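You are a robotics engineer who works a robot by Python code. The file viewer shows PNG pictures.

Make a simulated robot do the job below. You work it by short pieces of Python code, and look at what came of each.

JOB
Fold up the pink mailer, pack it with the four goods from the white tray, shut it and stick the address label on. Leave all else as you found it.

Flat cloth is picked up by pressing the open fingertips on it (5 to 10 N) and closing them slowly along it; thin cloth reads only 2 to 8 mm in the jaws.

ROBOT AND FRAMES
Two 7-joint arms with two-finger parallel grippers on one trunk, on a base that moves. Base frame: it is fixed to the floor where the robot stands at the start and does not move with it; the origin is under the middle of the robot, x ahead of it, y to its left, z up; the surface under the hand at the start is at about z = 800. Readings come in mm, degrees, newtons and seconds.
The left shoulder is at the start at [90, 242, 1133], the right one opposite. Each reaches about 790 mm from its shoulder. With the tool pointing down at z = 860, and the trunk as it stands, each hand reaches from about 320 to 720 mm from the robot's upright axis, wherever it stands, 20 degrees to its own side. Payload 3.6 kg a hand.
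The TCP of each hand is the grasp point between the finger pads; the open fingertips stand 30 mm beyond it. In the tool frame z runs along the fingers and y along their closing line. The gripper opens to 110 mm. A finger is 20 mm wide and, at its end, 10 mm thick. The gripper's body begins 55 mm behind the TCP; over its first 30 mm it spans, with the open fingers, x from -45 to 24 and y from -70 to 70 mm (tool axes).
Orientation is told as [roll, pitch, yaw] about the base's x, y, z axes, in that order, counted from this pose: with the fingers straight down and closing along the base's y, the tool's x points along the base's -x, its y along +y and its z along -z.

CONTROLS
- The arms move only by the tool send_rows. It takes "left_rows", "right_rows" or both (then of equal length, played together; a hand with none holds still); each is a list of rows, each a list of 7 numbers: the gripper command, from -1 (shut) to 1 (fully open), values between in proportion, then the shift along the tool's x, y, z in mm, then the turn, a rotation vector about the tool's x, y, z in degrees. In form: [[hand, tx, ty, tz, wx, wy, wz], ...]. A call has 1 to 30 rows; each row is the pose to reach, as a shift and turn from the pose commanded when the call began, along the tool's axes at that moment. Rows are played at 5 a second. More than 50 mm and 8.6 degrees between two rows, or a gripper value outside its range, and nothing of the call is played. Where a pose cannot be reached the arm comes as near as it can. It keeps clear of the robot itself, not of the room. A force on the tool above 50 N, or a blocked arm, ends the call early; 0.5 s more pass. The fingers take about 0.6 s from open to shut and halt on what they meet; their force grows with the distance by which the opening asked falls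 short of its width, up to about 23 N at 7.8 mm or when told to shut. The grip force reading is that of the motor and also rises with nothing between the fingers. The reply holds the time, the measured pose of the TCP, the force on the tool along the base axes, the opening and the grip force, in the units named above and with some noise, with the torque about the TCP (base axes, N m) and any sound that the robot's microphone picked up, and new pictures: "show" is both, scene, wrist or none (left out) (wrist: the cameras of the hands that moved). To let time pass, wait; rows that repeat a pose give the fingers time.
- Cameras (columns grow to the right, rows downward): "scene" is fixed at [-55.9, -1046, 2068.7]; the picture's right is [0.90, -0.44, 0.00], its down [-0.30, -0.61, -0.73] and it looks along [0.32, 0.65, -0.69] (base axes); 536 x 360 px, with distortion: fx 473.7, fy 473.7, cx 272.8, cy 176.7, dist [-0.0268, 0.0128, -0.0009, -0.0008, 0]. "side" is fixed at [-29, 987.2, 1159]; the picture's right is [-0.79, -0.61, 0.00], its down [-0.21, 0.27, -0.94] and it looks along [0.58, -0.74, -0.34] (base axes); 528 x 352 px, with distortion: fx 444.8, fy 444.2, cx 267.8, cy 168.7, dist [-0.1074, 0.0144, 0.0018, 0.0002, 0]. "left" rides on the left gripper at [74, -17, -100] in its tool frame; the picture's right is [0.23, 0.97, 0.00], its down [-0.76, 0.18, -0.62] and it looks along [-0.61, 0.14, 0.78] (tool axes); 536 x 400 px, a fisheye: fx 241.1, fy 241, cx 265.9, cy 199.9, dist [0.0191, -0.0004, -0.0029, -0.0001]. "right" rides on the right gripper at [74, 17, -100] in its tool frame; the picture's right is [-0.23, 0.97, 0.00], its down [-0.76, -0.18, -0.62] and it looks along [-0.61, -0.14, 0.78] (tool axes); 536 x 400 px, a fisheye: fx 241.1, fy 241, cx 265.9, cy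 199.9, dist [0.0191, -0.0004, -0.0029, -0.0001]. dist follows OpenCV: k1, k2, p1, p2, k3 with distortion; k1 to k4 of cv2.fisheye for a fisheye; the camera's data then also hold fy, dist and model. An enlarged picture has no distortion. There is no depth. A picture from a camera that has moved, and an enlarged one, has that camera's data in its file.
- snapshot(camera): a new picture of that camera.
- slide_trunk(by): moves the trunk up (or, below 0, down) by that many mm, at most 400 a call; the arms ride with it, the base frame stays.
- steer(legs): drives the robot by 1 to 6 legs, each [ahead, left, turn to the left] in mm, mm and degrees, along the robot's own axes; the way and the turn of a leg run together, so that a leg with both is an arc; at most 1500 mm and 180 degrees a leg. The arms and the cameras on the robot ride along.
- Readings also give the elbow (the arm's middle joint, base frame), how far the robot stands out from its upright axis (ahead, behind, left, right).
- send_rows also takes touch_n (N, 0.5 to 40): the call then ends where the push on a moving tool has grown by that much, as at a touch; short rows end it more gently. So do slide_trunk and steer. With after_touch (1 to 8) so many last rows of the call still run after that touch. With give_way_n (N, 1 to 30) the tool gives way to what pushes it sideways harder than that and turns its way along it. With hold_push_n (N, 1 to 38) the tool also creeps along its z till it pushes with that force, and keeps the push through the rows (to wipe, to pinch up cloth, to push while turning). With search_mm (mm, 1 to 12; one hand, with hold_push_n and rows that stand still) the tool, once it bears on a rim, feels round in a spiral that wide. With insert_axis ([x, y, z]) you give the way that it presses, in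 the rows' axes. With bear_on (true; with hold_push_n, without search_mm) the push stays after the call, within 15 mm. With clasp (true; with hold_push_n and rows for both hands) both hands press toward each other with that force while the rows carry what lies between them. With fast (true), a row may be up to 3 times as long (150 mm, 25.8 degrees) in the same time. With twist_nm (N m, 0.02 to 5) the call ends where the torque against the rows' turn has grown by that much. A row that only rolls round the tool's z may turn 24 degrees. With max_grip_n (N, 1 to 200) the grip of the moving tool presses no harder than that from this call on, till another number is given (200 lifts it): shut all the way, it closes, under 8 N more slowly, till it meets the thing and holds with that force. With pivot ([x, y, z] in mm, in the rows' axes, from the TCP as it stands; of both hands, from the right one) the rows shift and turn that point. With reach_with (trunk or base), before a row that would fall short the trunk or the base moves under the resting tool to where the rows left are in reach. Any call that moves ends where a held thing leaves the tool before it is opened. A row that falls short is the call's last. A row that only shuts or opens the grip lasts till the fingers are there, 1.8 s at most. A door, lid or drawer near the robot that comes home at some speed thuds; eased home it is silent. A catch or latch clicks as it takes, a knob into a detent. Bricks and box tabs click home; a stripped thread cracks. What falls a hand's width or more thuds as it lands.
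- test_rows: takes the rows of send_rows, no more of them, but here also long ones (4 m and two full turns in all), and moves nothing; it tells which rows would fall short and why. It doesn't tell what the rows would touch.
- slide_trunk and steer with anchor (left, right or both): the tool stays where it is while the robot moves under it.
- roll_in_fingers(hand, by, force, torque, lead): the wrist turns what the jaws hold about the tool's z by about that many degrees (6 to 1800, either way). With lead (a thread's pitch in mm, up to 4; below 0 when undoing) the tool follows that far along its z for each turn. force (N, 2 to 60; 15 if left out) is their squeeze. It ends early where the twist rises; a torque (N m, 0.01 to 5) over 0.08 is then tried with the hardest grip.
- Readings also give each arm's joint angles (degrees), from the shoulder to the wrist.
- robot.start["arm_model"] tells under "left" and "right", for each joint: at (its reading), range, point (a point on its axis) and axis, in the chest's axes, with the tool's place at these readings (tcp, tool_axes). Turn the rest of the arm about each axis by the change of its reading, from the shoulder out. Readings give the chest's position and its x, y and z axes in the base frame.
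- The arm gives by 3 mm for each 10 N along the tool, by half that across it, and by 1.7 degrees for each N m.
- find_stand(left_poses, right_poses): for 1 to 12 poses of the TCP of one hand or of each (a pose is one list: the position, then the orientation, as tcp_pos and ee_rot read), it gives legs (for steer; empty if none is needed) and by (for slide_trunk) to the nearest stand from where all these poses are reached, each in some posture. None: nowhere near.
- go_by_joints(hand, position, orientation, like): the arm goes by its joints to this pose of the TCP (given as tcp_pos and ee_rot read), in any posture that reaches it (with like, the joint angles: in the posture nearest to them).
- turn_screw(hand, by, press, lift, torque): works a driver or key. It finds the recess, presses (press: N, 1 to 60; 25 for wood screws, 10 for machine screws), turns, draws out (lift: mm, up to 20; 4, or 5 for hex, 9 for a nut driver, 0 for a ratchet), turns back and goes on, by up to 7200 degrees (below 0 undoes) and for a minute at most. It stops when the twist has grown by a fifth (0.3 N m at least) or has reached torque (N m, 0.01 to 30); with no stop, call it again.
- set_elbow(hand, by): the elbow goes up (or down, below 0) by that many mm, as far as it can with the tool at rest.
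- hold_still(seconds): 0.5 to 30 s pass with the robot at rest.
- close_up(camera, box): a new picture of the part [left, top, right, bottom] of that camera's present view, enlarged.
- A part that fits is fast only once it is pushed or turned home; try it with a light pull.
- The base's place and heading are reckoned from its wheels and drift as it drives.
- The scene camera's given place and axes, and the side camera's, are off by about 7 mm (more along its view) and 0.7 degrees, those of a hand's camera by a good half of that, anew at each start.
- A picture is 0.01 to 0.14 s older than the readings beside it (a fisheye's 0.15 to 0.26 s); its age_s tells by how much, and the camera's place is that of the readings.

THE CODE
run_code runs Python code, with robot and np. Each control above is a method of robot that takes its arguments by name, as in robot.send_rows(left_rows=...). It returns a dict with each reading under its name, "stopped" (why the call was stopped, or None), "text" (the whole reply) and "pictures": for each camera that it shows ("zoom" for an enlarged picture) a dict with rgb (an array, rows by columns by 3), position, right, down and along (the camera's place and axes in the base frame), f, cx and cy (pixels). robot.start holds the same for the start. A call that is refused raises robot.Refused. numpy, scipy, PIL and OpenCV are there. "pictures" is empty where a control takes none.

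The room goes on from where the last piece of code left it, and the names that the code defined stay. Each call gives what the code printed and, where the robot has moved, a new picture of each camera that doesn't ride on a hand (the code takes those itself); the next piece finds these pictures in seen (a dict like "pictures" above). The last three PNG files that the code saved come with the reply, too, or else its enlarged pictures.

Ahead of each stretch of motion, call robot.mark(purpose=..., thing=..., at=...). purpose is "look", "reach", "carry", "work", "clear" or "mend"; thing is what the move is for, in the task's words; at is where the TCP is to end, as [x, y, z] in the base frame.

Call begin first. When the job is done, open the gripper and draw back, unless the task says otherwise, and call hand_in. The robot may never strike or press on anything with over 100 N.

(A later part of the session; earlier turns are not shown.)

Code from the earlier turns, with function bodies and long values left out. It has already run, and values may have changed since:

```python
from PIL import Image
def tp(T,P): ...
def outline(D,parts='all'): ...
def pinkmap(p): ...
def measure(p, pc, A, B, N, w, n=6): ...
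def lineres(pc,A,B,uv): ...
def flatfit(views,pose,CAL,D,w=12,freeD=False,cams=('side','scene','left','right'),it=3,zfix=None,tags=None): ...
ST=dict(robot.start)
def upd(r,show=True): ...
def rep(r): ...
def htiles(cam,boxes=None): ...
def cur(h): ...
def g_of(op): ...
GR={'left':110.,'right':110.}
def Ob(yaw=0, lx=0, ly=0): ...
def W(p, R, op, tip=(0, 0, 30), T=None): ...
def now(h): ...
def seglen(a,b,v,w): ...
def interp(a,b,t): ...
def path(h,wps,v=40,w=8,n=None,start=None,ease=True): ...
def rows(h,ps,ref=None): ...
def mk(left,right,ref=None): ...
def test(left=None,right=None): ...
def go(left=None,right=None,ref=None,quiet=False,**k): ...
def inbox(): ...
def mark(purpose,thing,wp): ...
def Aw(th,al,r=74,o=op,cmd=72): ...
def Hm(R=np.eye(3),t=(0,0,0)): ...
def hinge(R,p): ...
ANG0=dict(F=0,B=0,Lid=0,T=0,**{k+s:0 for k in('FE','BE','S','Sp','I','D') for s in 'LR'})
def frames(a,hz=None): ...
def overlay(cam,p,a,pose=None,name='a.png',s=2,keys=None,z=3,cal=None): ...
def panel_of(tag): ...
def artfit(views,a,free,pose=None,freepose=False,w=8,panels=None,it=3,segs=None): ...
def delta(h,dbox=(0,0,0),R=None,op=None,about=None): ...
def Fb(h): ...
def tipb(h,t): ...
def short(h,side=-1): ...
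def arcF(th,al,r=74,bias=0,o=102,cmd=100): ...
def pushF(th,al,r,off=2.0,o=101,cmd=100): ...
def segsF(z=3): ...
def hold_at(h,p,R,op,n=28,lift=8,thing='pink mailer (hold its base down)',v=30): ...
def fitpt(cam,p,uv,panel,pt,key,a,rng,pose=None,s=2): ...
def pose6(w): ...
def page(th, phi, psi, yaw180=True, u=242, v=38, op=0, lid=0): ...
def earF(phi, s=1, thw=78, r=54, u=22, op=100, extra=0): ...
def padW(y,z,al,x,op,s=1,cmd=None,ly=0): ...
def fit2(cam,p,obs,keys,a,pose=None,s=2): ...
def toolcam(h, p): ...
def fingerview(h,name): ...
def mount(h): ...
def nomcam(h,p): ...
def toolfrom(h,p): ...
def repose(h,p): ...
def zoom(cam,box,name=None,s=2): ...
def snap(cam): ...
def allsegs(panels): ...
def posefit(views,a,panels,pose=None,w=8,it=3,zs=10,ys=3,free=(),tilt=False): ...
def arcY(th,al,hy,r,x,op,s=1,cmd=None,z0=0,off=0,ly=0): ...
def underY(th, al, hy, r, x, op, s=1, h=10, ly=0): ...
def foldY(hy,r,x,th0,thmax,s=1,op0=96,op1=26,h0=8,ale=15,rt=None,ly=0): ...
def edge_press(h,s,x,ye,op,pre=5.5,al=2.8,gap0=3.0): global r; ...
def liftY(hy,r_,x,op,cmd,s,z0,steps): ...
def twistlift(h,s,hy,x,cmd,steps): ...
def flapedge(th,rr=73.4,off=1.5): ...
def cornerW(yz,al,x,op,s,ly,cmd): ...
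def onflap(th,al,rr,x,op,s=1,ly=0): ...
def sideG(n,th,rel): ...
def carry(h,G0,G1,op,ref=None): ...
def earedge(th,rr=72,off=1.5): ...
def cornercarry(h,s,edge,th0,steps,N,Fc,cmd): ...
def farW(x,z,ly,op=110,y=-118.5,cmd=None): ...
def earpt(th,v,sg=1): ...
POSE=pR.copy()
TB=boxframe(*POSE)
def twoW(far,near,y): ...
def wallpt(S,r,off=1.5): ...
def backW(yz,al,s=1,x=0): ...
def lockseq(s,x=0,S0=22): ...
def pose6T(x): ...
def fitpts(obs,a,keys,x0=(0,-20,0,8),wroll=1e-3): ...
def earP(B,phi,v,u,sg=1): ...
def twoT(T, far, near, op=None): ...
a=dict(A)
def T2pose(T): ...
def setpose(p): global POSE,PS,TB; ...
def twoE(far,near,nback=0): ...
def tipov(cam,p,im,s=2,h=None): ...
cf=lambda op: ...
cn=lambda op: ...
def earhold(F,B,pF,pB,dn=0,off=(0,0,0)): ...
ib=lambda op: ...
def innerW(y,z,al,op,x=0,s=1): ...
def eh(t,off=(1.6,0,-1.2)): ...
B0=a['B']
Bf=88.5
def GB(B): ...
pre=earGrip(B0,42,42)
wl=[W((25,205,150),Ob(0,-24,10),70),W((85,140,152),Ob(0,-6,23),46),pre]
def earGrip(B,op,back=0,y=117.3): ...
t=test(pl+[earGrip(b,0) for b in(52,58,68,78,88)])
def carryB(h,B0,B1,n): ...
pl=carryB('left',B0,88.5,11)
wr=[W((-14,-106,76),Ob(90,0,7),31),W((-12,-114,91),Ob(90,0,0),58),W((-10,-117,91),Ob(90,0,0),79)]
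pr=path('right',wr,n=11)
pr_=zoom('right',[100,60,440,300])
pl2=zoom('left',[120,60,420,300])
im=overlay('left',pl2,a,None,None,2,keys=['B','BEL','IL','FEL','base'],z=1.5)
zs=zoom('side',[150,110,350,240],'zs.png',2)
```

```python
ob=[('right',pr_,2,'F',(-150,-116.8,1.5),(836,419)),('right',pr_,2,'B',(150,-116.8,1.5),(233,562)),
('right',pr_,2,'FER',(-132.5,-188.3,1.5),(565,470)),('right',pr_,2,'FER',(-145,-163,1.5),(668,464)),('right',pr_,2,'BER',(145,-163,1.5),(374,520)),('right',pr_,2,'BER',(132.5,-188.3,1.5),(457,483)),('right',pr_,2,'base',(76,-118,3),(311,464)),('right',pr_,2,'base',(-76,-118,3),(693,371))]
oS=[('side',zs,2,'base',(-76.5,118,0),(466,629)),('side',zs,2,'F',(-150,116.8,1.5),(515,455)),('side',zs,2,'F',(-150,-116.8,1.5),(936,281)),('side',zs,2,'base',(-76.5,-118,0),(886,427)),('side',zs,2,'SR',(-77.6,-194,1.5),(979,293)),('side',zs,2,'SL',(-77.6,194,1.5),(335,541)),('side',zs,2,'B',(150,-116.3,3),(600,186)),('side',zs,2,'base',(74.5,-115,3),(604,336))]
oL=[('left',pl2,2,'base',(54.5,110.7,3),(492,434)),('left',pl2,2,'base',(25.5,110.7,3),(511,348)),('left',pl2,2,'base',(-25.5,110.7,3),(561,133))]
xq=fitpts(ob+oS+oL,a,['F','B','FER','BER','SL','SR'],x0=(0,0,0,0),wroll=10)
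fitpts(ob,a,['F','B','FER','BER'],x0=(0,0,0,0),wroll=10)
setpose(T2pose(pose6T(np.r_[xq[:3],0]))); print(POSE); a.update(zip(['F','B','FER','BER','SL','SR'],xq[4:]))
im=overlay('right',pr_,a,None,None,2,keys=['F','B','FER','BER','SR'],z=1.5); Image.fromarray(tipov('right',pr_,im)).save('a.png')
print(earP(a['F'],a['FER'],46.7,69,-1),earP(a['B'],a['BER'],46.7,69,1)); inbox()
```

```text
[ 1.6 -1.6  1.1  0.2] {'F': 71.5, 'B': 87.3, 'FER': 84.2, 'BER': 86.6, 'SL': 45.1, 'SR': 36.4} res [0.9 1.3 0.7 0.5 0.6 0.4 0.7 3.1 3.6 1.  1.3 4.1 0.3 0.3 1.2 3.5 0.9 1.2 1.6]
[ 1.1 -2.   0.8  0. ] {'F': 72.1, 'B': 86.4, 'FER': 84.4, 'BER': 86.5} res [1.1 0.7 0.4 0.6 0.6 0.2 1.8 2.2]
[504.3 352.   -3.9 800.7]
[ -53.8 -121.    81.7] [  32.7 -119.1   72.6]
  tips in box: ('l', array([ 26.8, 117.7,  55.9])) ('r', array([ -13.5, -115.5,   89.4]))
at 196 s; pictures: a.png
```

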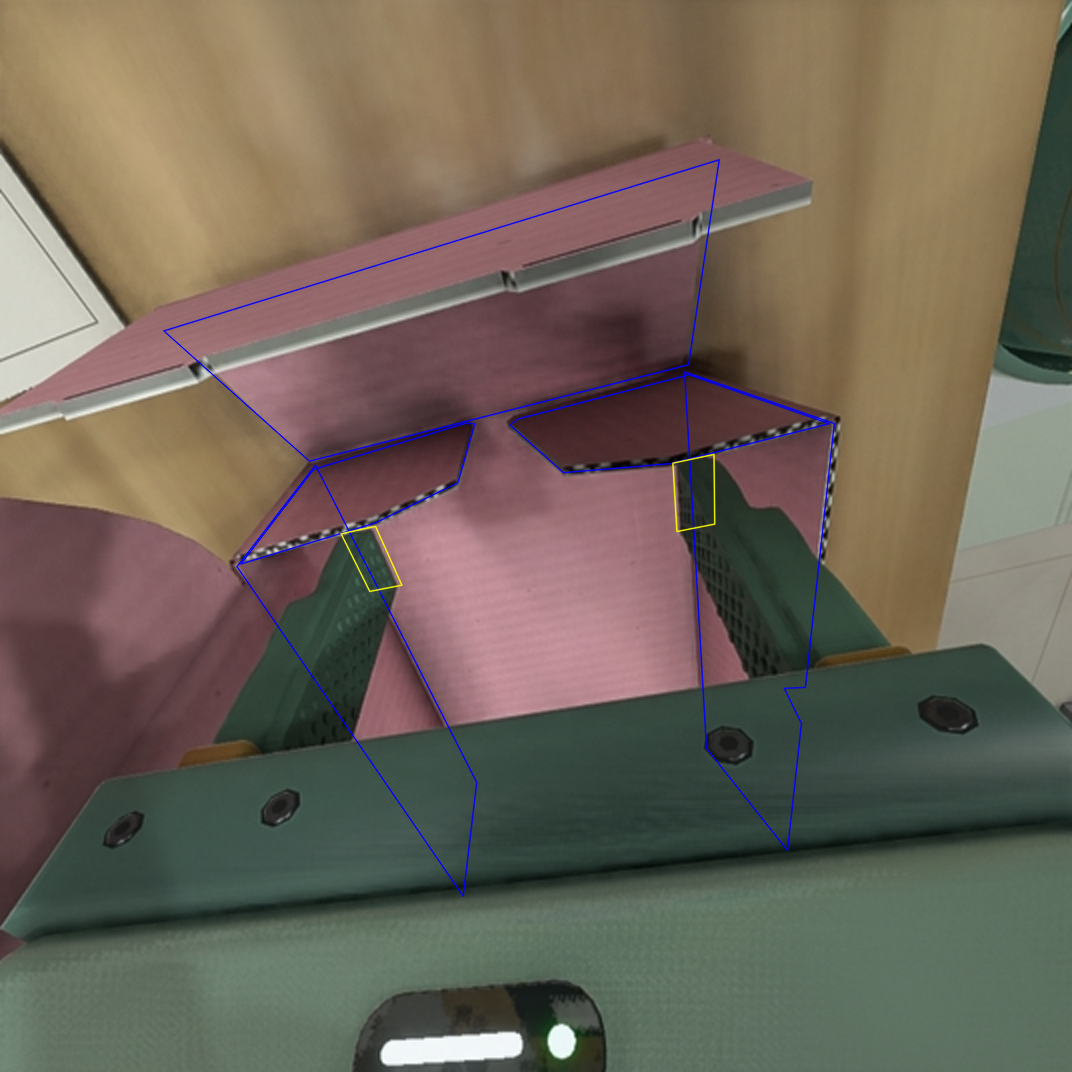

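```python
def lev(F,pF,yfar,dz):
    c=earP(F,pF,46.7,69,-1); near=np.array([c[0]-2.7,c[1]+.5,c[2]-dz]); far=np.array([37,yfar,near[2]])
    return twoT(TB,far,near)
Fs=np.linspace(a['F'],87.3,7); E=[lev(F,p,-118.5,1.3) for F,p in zip(Fs,np.linspace(a['FER'],89,7))]
print([round(e[2],1) for e in E])
top=lev(a['F'],a['FER'],-118.5,-3)
def sh(w,d,op=None): return (w[0]+TB[:3,:3]@np.array(d,float),w[1],w[2] if op is None else op)
pr=[top,sh(E[0],(0,0,1)),E[0]]+[(e[0],e[1],p[2]) for e,p in zip(E[1:],E[:-1])]+[sh(E[-1],(0,0,-.8)),sh(E[-1],(0,3,-1.6)),sh(E[-1],(0,7,-2)),sh(E[-1],(0,11,-2.2))]
pr=[(p[0],p[1],p[2] if i>2 else E[0][2]) for i,p in enumerate(pr)]
test(right=pr)
mark('work','walls of the pink mailer',pr[-1])
r=go(right=pr); print(Fb('right'),Fb('left'),ST['right_ft_torque'])
a.update(F=88,FER=102,BER=101)
pr_=zoom('right',[100,60,440,300]); im=overlay('right',pr_,a,None,None,2,keys=['F','B','FER','BER','SR'],z=1.5); Image.fromarray(tipov('right',pr_,im)).save('a.png')
zs=zoom('side',[150,110,350,240],'zs.png',2)
```

```text
[np.float64(83.5), np.float64(79.8), np.float64(76.1), np.float64(72.6), np.float64(69.1), np.float64(65.6), np.float64(62.3)]
TEST every row is in reach
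l [529.4 468.5 885.1] [  0.2 -18.5  -5. ] F [ 0.5 -1.   3.5] T [0.06, -0.07, -0.06] op 2.0 22.8 q [  78   44  -74  116   91 -107   98]
r [498.  246.2 904. ] [ 0.3  0.1 84.7] F [4.4 0.8 8.6] T [-0.04, 0.15, 0.02] op 61.8 0.0 q [  82   19  -73  100  119 -130   38]
clock: 198.9 |right joints allow a turn about the tool's z of: [190.0, -220.0]
  tips in box: ('l', array([ 26.7, 117.9,  56. ])) ('r', array([   0.7, -106. ,   73.3]))
[4.3 1.1 8.6] [ 0.6 -1.   3.5] [-0.04, 0.15, 0.02]
at 199 s; pictures: scene, side, a.png, zs.png
```

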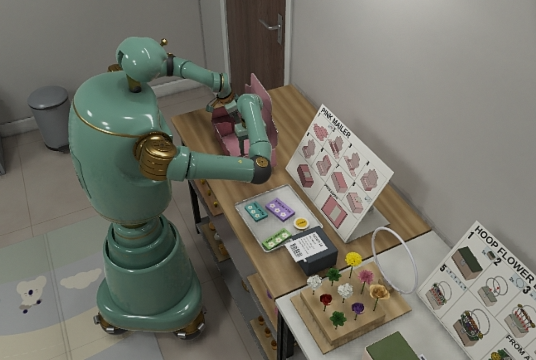

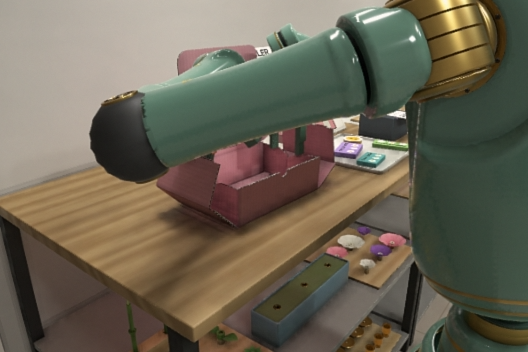

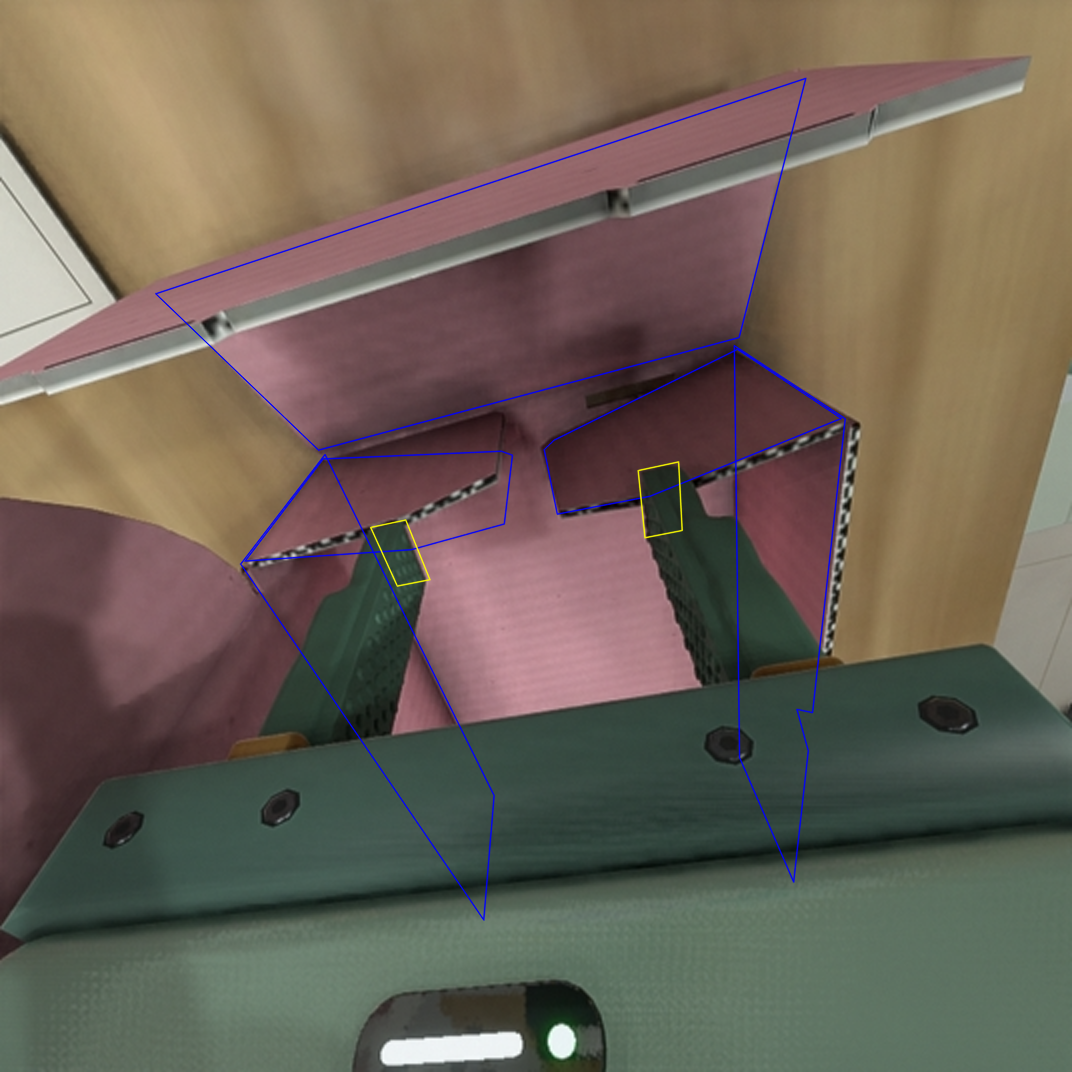

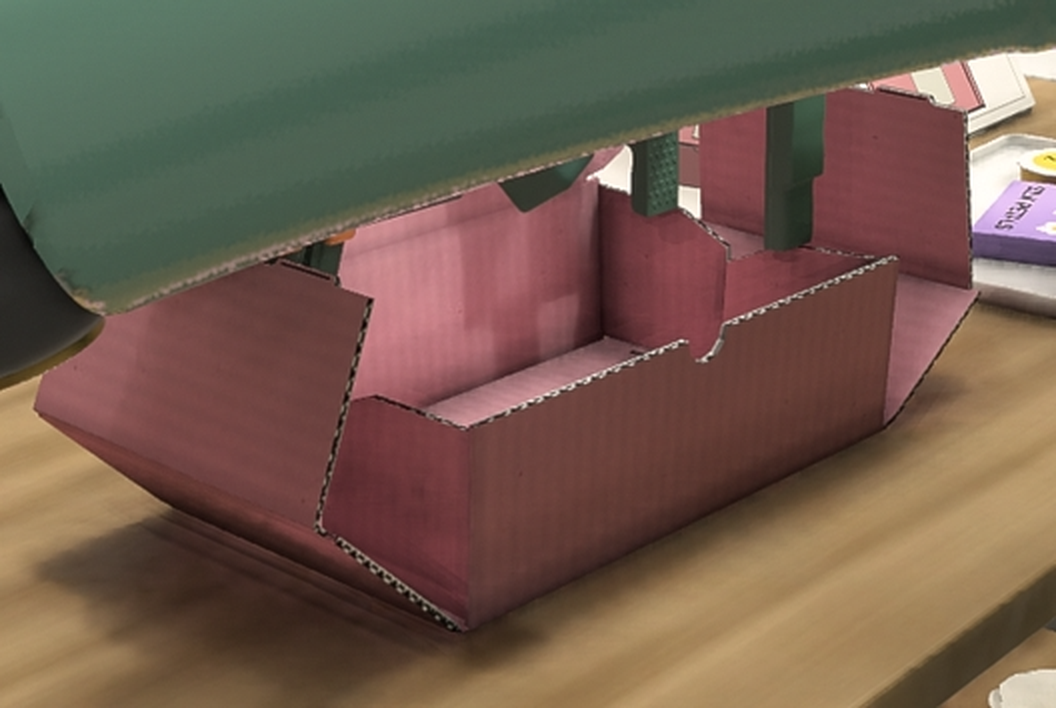

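```python
op=ST['right_opening']; nc=tipb('right',(0,op/2+5,30)); fc=tipb('right',(0,-op/2-5,30)); print(nc,fc)
def two(far,near,op=None): return twoT(TB,np.array(far,float),np.array(near,float),GR['right'] if op is None else op)
def farat(near,y,z):
    d=op+10; return np.array([near[0]+np.sqrt(d*d-(y-near[1])**2-(z-near[2])**2),y,z])
n1=nc+[1,0,-.2]; n2=nc+[2.2,0,-.8]; n3=nc+[2.8,0,-1.8]
pr=[two(farat(n1,-110,75),n1),two(farat(n2,-116,74.5),n2),two(farat(n2,-118,73),n2),two(farat(n3,-118,70.3),n3),two(farat(n3,-118,70),n3)]
mark('work','walls of the pink mailer',pr[-1])
r=go(right=pr)
def split():
    F=Fb('right'); T=TB[:3,:3].T@np.array(ST['right_ft_torque']); h=(ST['right_opening']/2+4)/1000
    d=(T[1]+0.03*F[0])/h; print('F',F,'T',T,'near',round((F[2]+d)/2,1),'far',round((F[2]-d)/2,1))
split(); print(Fb('left'),ST['left_ft_torque'],tipb('right',(0,op/2+5,30)),tipb('right',(0,-op/2-5,30)))
a.update(F=88,FER=102,BER=87)
pr_=zoom('right',[100,60,440,300]); im=overlay('right',pr_,a,None,None,2,keys=['F','B','FER','BER','SR'],z=1.5); Image.fromarray(tipov('right',pr_,im)).save('a.png')
```

```text
[ -35.2 -105.1   73.5] [  36.6 -106.9   73.1]
l [530.  470.3 884.3] [  0.2 -18.7  -5. ] F [1.  0.3 0.6] T [0.05, -0.2, -0.01] op 2.0 22.8 q [  78   44  -74  117   91 -107   98]
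r [498.2 239.7 902.5] [ 0.5 -0.1 75.6] F [-1.1 -0.9  9.9] T [-0.12, -0.27, -0.04] op 62.3 0.1 q [  82   20  -73  100  120 -129   46]
clock: 200.0 |right joints allow a turn about the tool's z of: [180.0, -230.0]
  tips in box: ('l', array([ 27.2, 119.7,  55.2])) ('r', array([   1.2, -112.3,   71.8]))
F [-1.  -1.   9.9] T [-0.1 -0.3 -0. ] near 0.6 far 9.3
[1.  0.4 0.6] [0.05, -0.2, -0.01] [ -34.1 -105.8   72.1] [  36.5 -118.9   71.5]
at 200 s; pictures: scene, side, a.png
```

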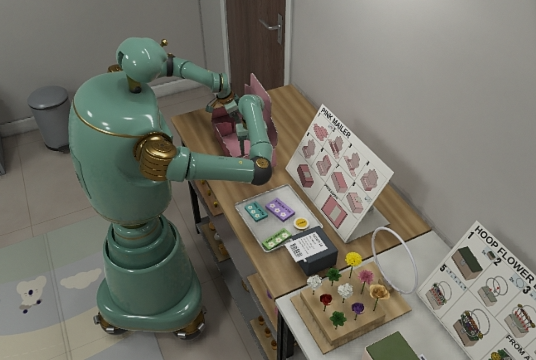

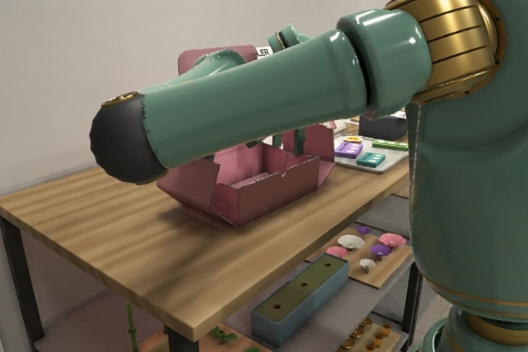

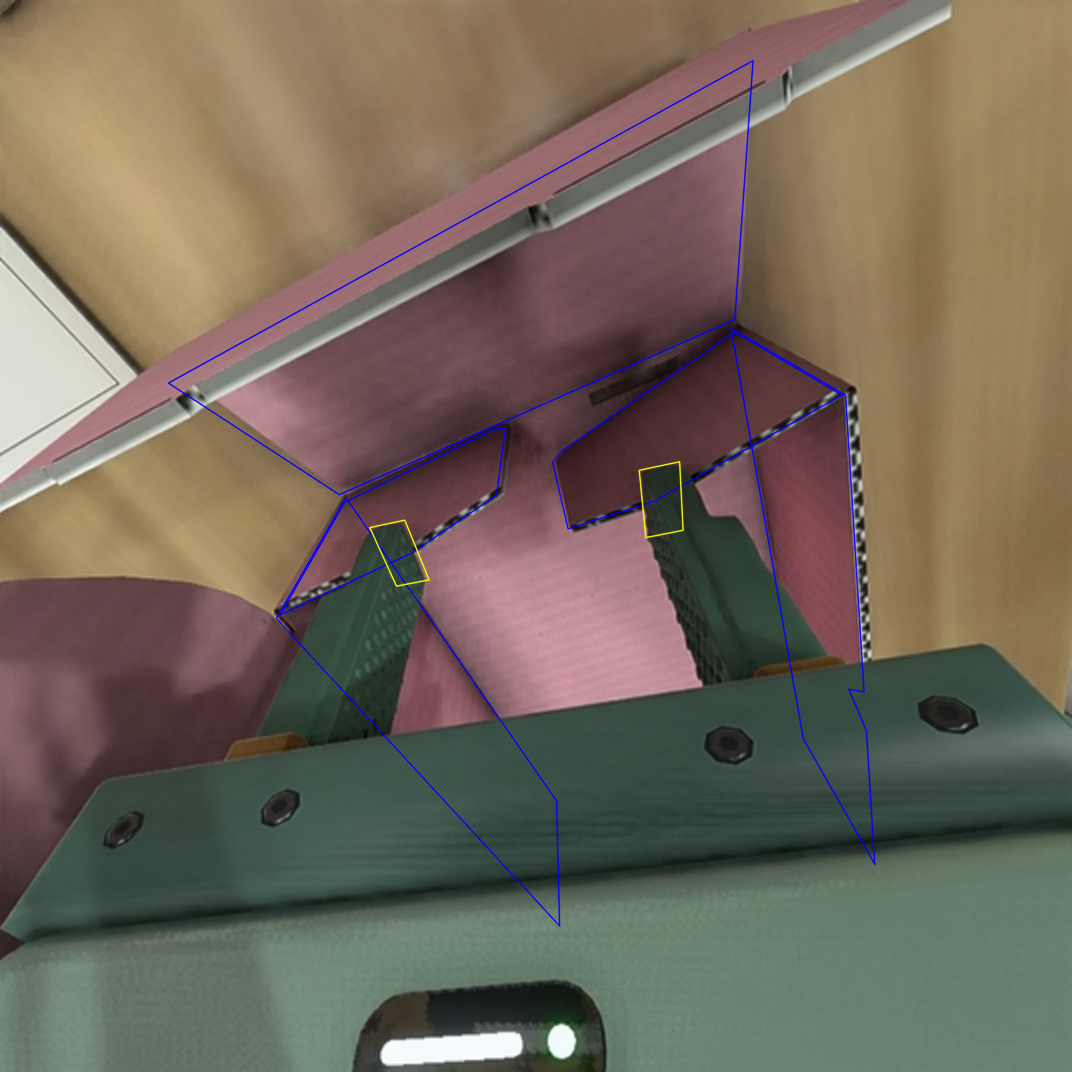

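```python
op=ST['right_opening']; nc=tipb('right',(0,op/2+5,30)); fc=tipb('right',(0,-op/2-5,30))
n1=nc+[-.3,0,-.6]
pr=[two(farat(nc+[0,0,-.3],y,fc[2]),nc+[0,0,-.3]) for y in(-116,-112)]+[two(farat(n1,y,fc[2]),n1) for y in(-108,-106)]
P,R=cur('left'); up=lambda d,op:(P-R[:,2]*d,R,op)
wl=[up(45,14),W((0,117,141),Ob(0,0,-8),14),padW(165,138,12,0,50),padW(197,106,30,0,95),padW(200,72,42,0,110),padW(*wallpt(43,72,9),42,0,110)]
pl=[up(0,0),up(0,0),up(0,14),up(2,14)]+path('left',wl,v=38,w=8,start=up(2,14)); print(len(pl))
test(pl,pr)
mark('reach','left side wall of the mailer',pl[-1])
r=go(pl,pr); split(); print(Fb('left'),tipb('right',(0,op/2+5,30)),tipb('right',(0,-op/2-5,30)))
a.update(F=88,FER=102,BER=102,SL=43)
pr_=zoom('right',[100,60,440,300]); im=overlay('right',pr_,a,None,None,2,keys=['F','B','FER','BER','SR'],z=1.5); Image.fromarray(tipov('right',pr_,im)).save('a.png')
pl2=zoom('left',[80,0,420,280]); im=overlay('left',pl2,a,None,None,2,keys=['F','SL','IL'],z=0); Image.fromarray(tipov('left',pl2,im)).save('b.png')
zs=zoom('side',[150,110,350,240],'zs.png',2)
```

```text
14
TEST every row is in reach
l [515.8 505.7 903.4] [-42.4   0.4  -3.8] F [ 0.2  0.4 -0.3] T [-0.02, 0.04, -0.04] op 110.1 0.0 q [ 63  56 -53 100 132 -88  55]
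r [500.7 246.2 902.6] [ 0.4  0.1 85.9] F [-0.6 -0.7 11.9] T [-0.04, -0.14, -0.02] op 62.1 0.0 q [  82   19  -72   99  120 -130   37]
clock: 203.3 |left joints allow a turn about the tool's z of: [270.0, -130.0] |right joints allow a turn about the tool's z of: [190.0, -220.0]
  tips in box: ('l', array([  0.9, 133.9,  80.5])) ('r', array([   3.3, -105.8,   71.9]))
F [-0.6 -0.7 11.9] T [-0.  -0.1 -0. ] near 3.7 far 8.2
[ 0.2  0.4 -0.3] [ -32.8 -105.7   72.2] [  39.5 -106.    71.7]
at 203 s; pictures: scene, side, a.png, b.png, zs.png
```

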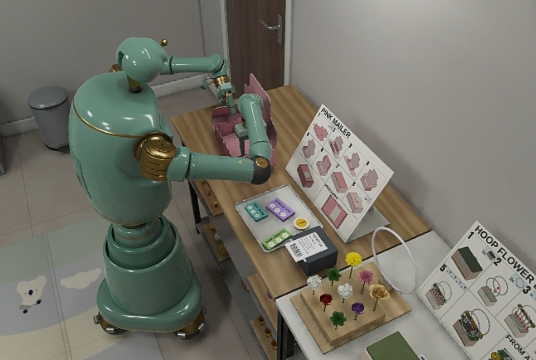

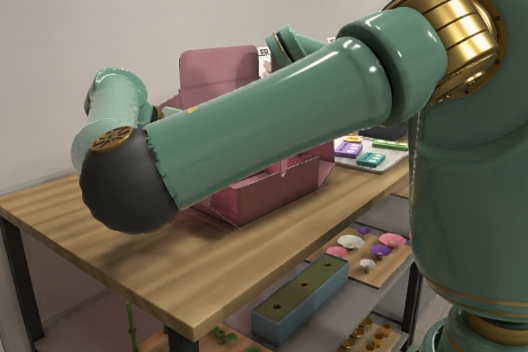

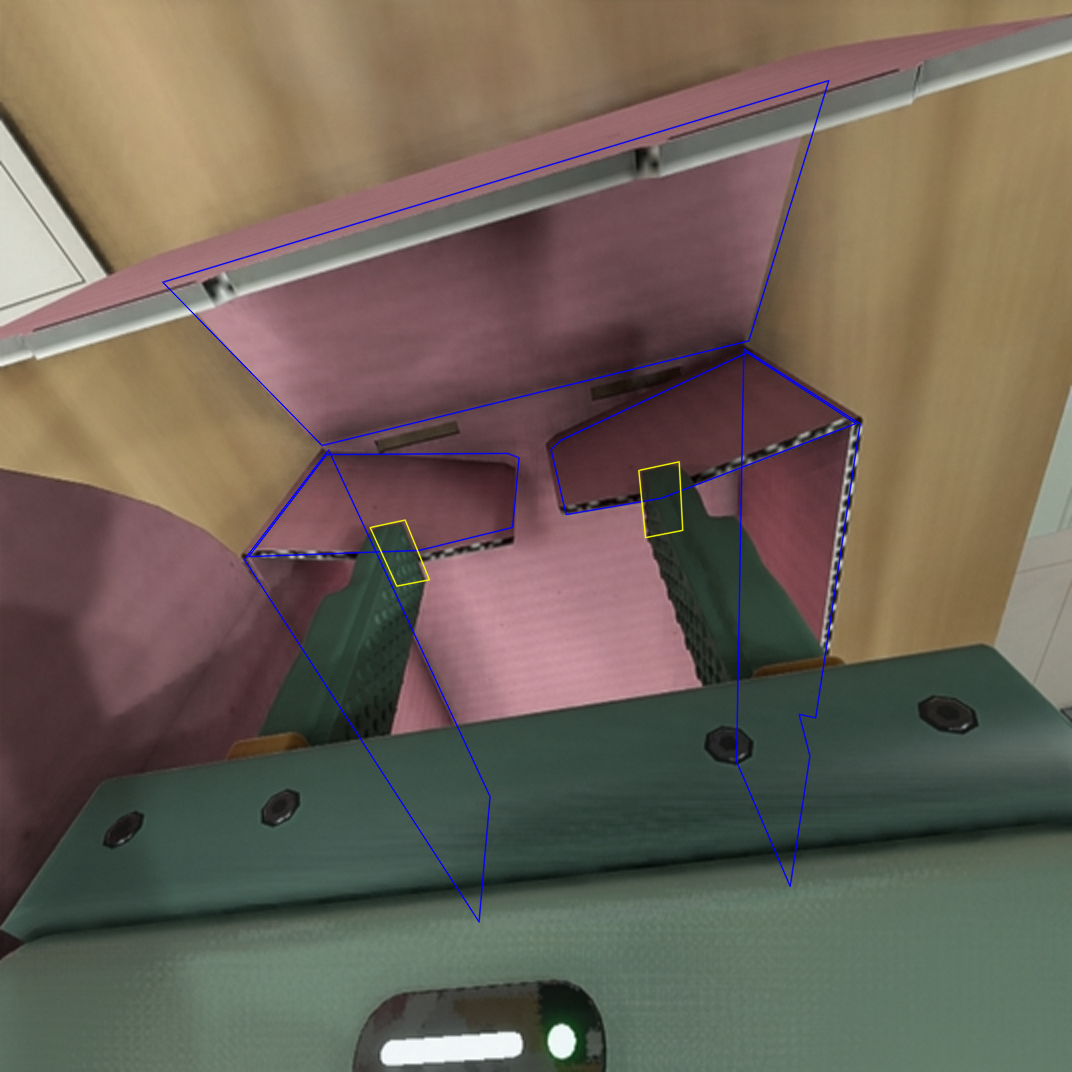

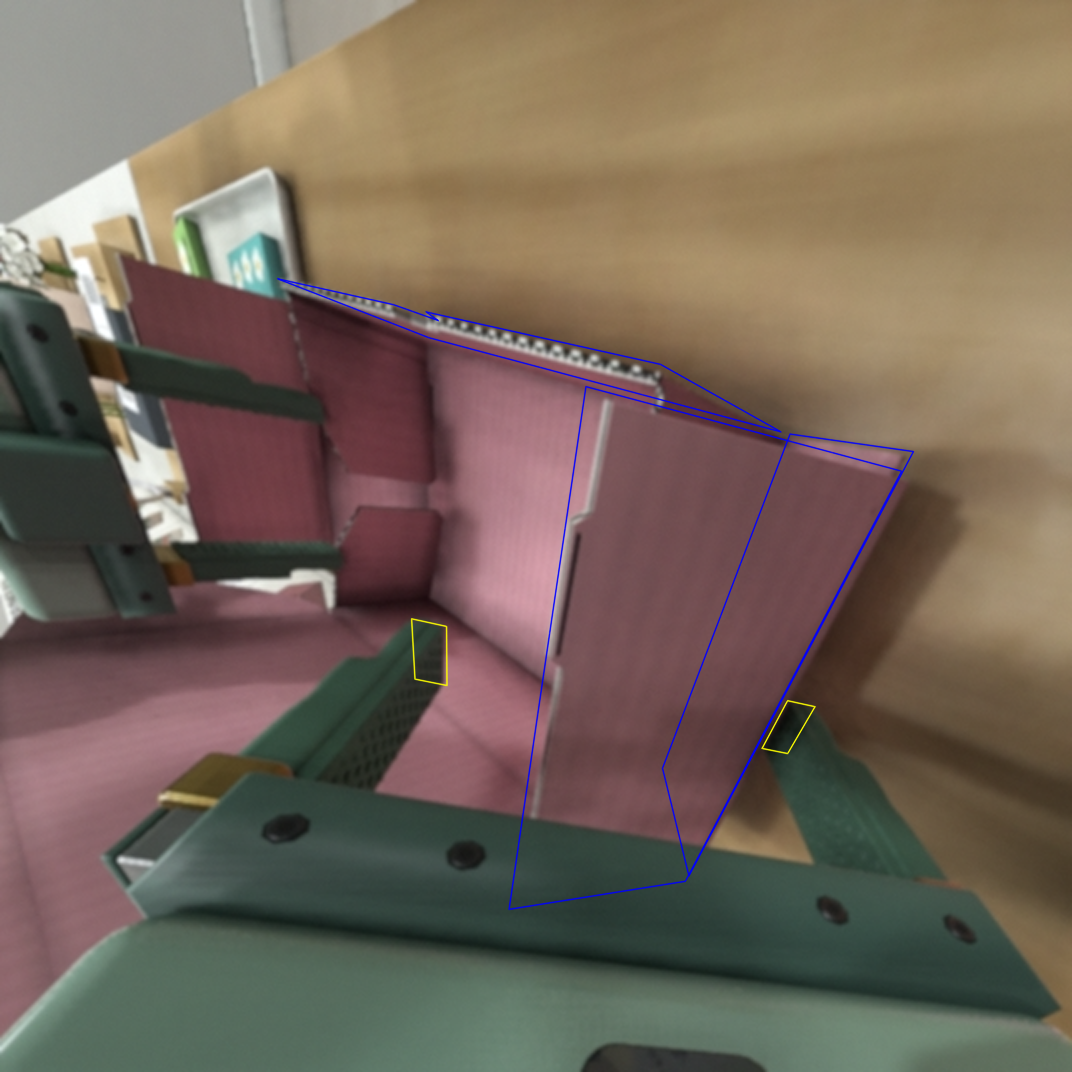

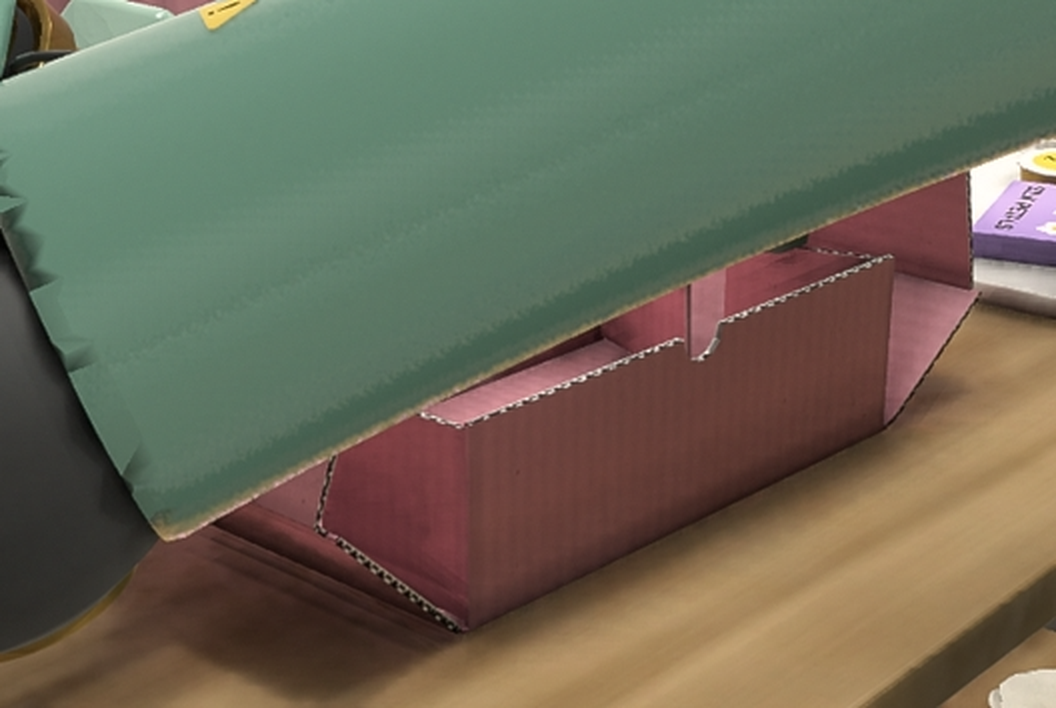

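```python
def lockc(s,x=0,yo=121.6):
    c=[]
    for psi,al,rho in[(-15,35,51),(-3,27,51),(9,19,52),(21,12,52),(33,6,53),(45,3,54),(57,0,55),(68,0,55),(76,0,55)]:
        rel=90+psi; sp=np.radians(89+rel/2); h2=np.array([120.3,76.5])+6*np.array([np.cos(sp),np.sin(sp)]); p=np.radians(psi)
        Q=h2+rho*np.array([-np.cos(p),-np.sin(p)])+1.5*np.array([-np.sin(p),np.cos(p)])
        o=(yo-Q[0])/np.cos(np.radians(al)); c.append((yo,Q[1]-o*np.sin(np.radians(al)),al,x,o,s))
    return c
lc=lockc(1); print(np.round(lc,1))
def lag(pp,op0): 
    return [(p[0],p[1],o) for p,o in zip(pp+[pp[-1]],[op0]+[q[2] for q in pp])]
la=[padW(*wallpt(S,r_),42,0,o) for S,r_,o in[(46,71.5,110),(55,70,110),(65,68.5,110),(75,66.5,110),(81,65,102),(86,63.5,90)]]+[padW(123,59,39,0,80),padW(*lc[0])]
pl=lag(path('left',la,v=10,w=4),110); print(len(pl))
test(pl+[padW(*c) for c in lc[1:]])
mark('work','left side wall of the mailer',pl[-1])
r=go(pl); split(); print(Fb('left'),ST['left_grasp_force'],tipb('left',(0,ST['left_opening']/2,30)))
a.update(SL=88,SpL=37.5,IL=37.5)
pr_=zoom('right',[100,60,440,300]); im=overlay('right',pr_,a,None,None,2,keys=['F','B','FER','BER','SR'],z=1.5); Image.fromarray(tipov('right',pr_,im)).save('a.png')
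pl2=zoom('left',[80,0,420,280]); im=overlay('left',pl2,a,None,None,2,keys=['F','SL','IL'],z=0); Image.fromarray(tipov('left',pl2,im)).save('b.png')
zs=zoom('side',[150,110,350,240],'zs.png',2)
```

```text
[[121.6  58.3  35.    0.   65.6   1. ]
 [121.6  56.5  27.    0.   63.1   1. ]
 [121.6  54.1  19.    0.   60.7   1. ]
 [121.6  51.   12.    0.   56.5   1. ]
 [121.6  46.4   6.    0.   52.1   1. ]
 [121.6  39.4   3.    0.   46.1   1. ]
 [121.6  33.    0.    0.   38.2   1. ]
 [121.6  27.3   0.    0.   29.2   1. ]
 [121.6  24.3   0.    0.   22.    1. ]]
10
TEST every row is in reach
l [510.8 465.2 902.3] [-34.6   0.1  -3.7] F [0.2 1.3 0.1] T [0.06, -0.03, -0.02] op 65.6 0.4 q [ 68  51 -58 105 122 -90  69]
r [500.8 246.4 902.5] [ 0.3  0.1 85.7] F [ 0.4  1.2 10.5] T [0.01, -0.11, -0.01] op 62.1 0.1 q [  82   19  -72   99  119 -130   37]
clock: 205.9 |left joints allow a turn about the tool's z of: [270.0, -150.0]
  tips in box: ('l', array([-1.2, 96.4, 76.9])) ('r', array([   3.4, -105.6,   71.8]))
F [ 0.3  1.2 10.5] T [ 0.  -0.1 -0. ] near 3.8 far 6.7
[0.1 1.3 0.1] 0.4 [ -1.3 123.4  58.3]
at 206 s; pictures: scene, side, a.png, b.png, zs.png
```

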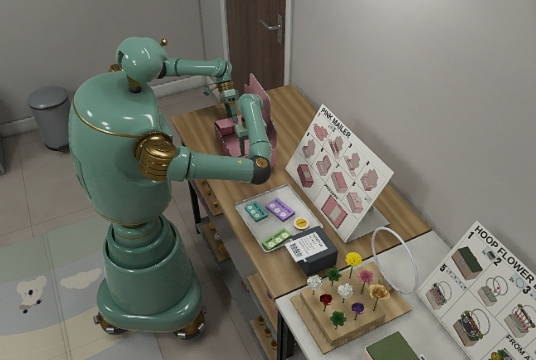

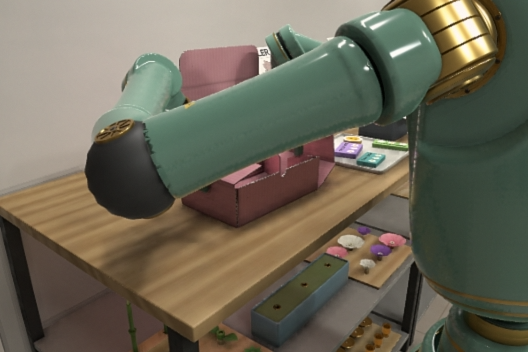

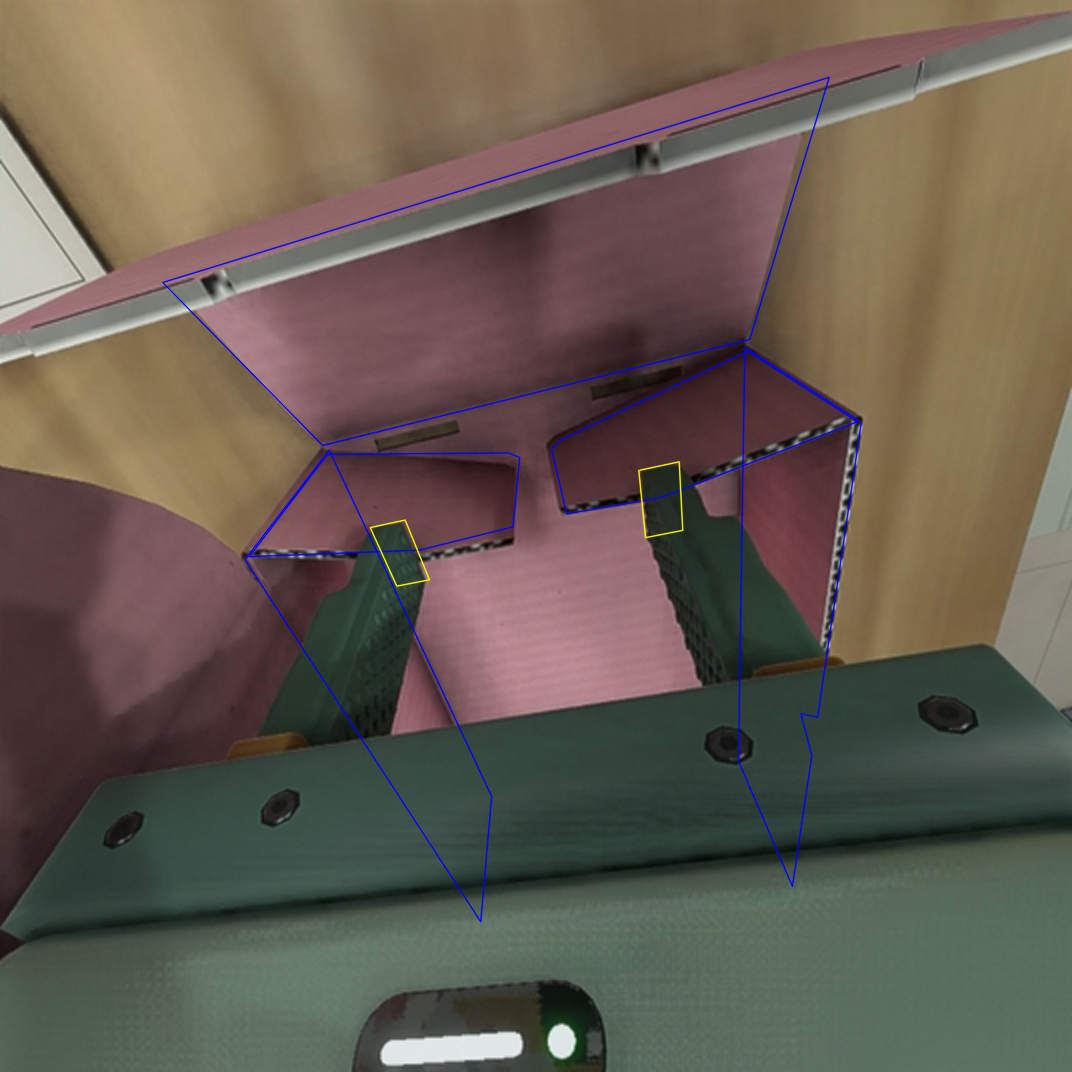

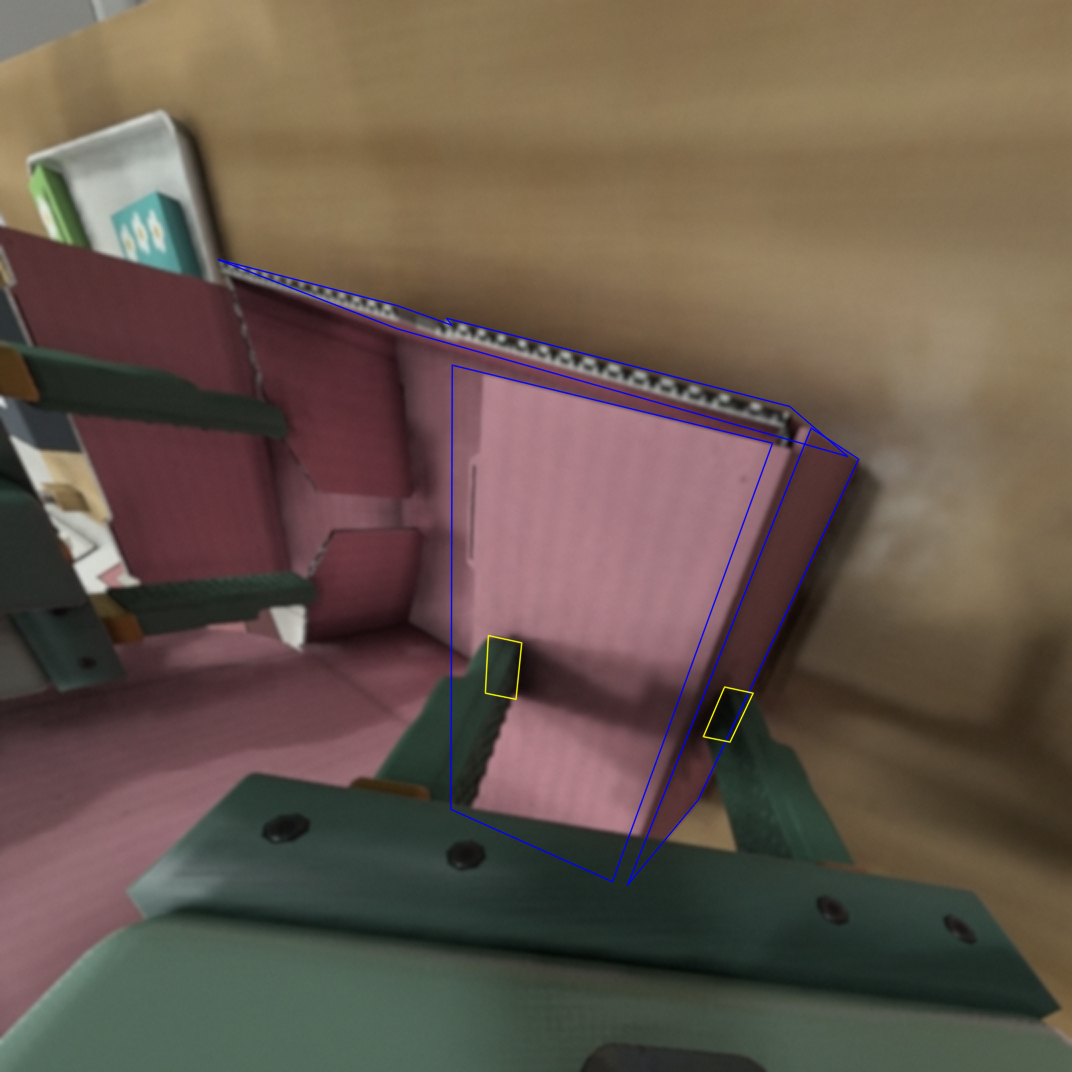

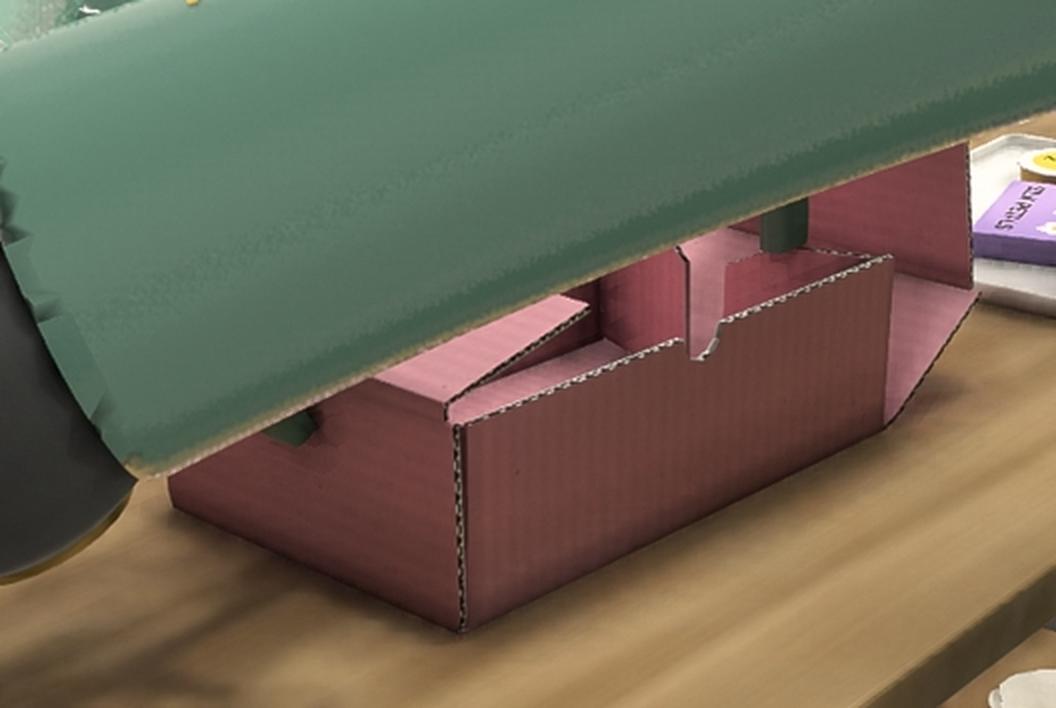

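```python
lc=lockc(1,0,122.3)
pl=lag(path('left',[padW(*c) for c in lc[1:8]],v=7,w=4),GR['left']); print(len(pl),[round(p[2],1) for p in pl])
mark('work','left inner flap of the mailer',pl[-1])
r=go(pl); split(); print(Fb('left'),ST['left_grasp_force'],tipb('left',(0,ST['left_opening']/2,30))); print(r['text'][-300:])
a.update(SL=89,SpL=79,IL=79)
pl2=zoom('left',[120,40,420,280]); im=overlay('left',pl2,a,None,None,2,keys=['F','SL','IL'],z=0); Image.fromarray(tipov('left',pl2,im)).save('b.png')
zs=zoom('side',[150,110,350,240],'zs.png',2)
```

```text
13 [np.float64(65.6), np.float64(65.2), np.float64(64.3), np.float64(63.3), np.float64(62.1), np.float64(60.5), np.float64(58.1), np.float64(55.5), np.float64(52.6), np.float64(47.9), np.float64(41.7), np.float64(34.0), 29.9]
l [511.5 457.2 860.5] [-0.4  0.  -4. ] F [-0.6 -2.8  1.5] T [-0.06, 0.01, 0.01] op 32.1 3.7 q [  82   38  -80  105  111 -111   97]
r [500.7 245.9 902.6] [ 0.3  0.  85.9] F [-0.1  0.   8.3] T [-0.03, -0.05, 0.01] op 62.1 0.0 q [  82   19  -72   99  119 -130   36]
clock: 209.4 |left joints allow a turn about the tool's z of: [280.0, -80.0]
  tips in box: ('l', array([  0.1, 105.3,  29.8])) ('r', array([   3.4, -106.1,   71.9]))
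F [-0.1 -0.   8.3] T [-0.  -0.1  0. ] near 3.4 far 4.9
[-0.4 -2.8  1.5] 3.7 [  0.1 121.3  29.7]
a turn about the tool's z of: [280.0, -80.0]
trunk travel left (down, up): [-251.0, 512.0]
robot x, y, heading: [-1.4, 294.3, 0.0]
stands out: [565.0, 270.0, 480.0, 380.0]
chest position: [95.6, 295.7, 1138.2]
chest axes: [[0.9765, -0.0022, -0.2154], [0.0023, 1.0, 0.0001], [0.2154, -0.0006, 0.9765]]
at 209 s; pictures: scene, side, b.png, zs.png
```

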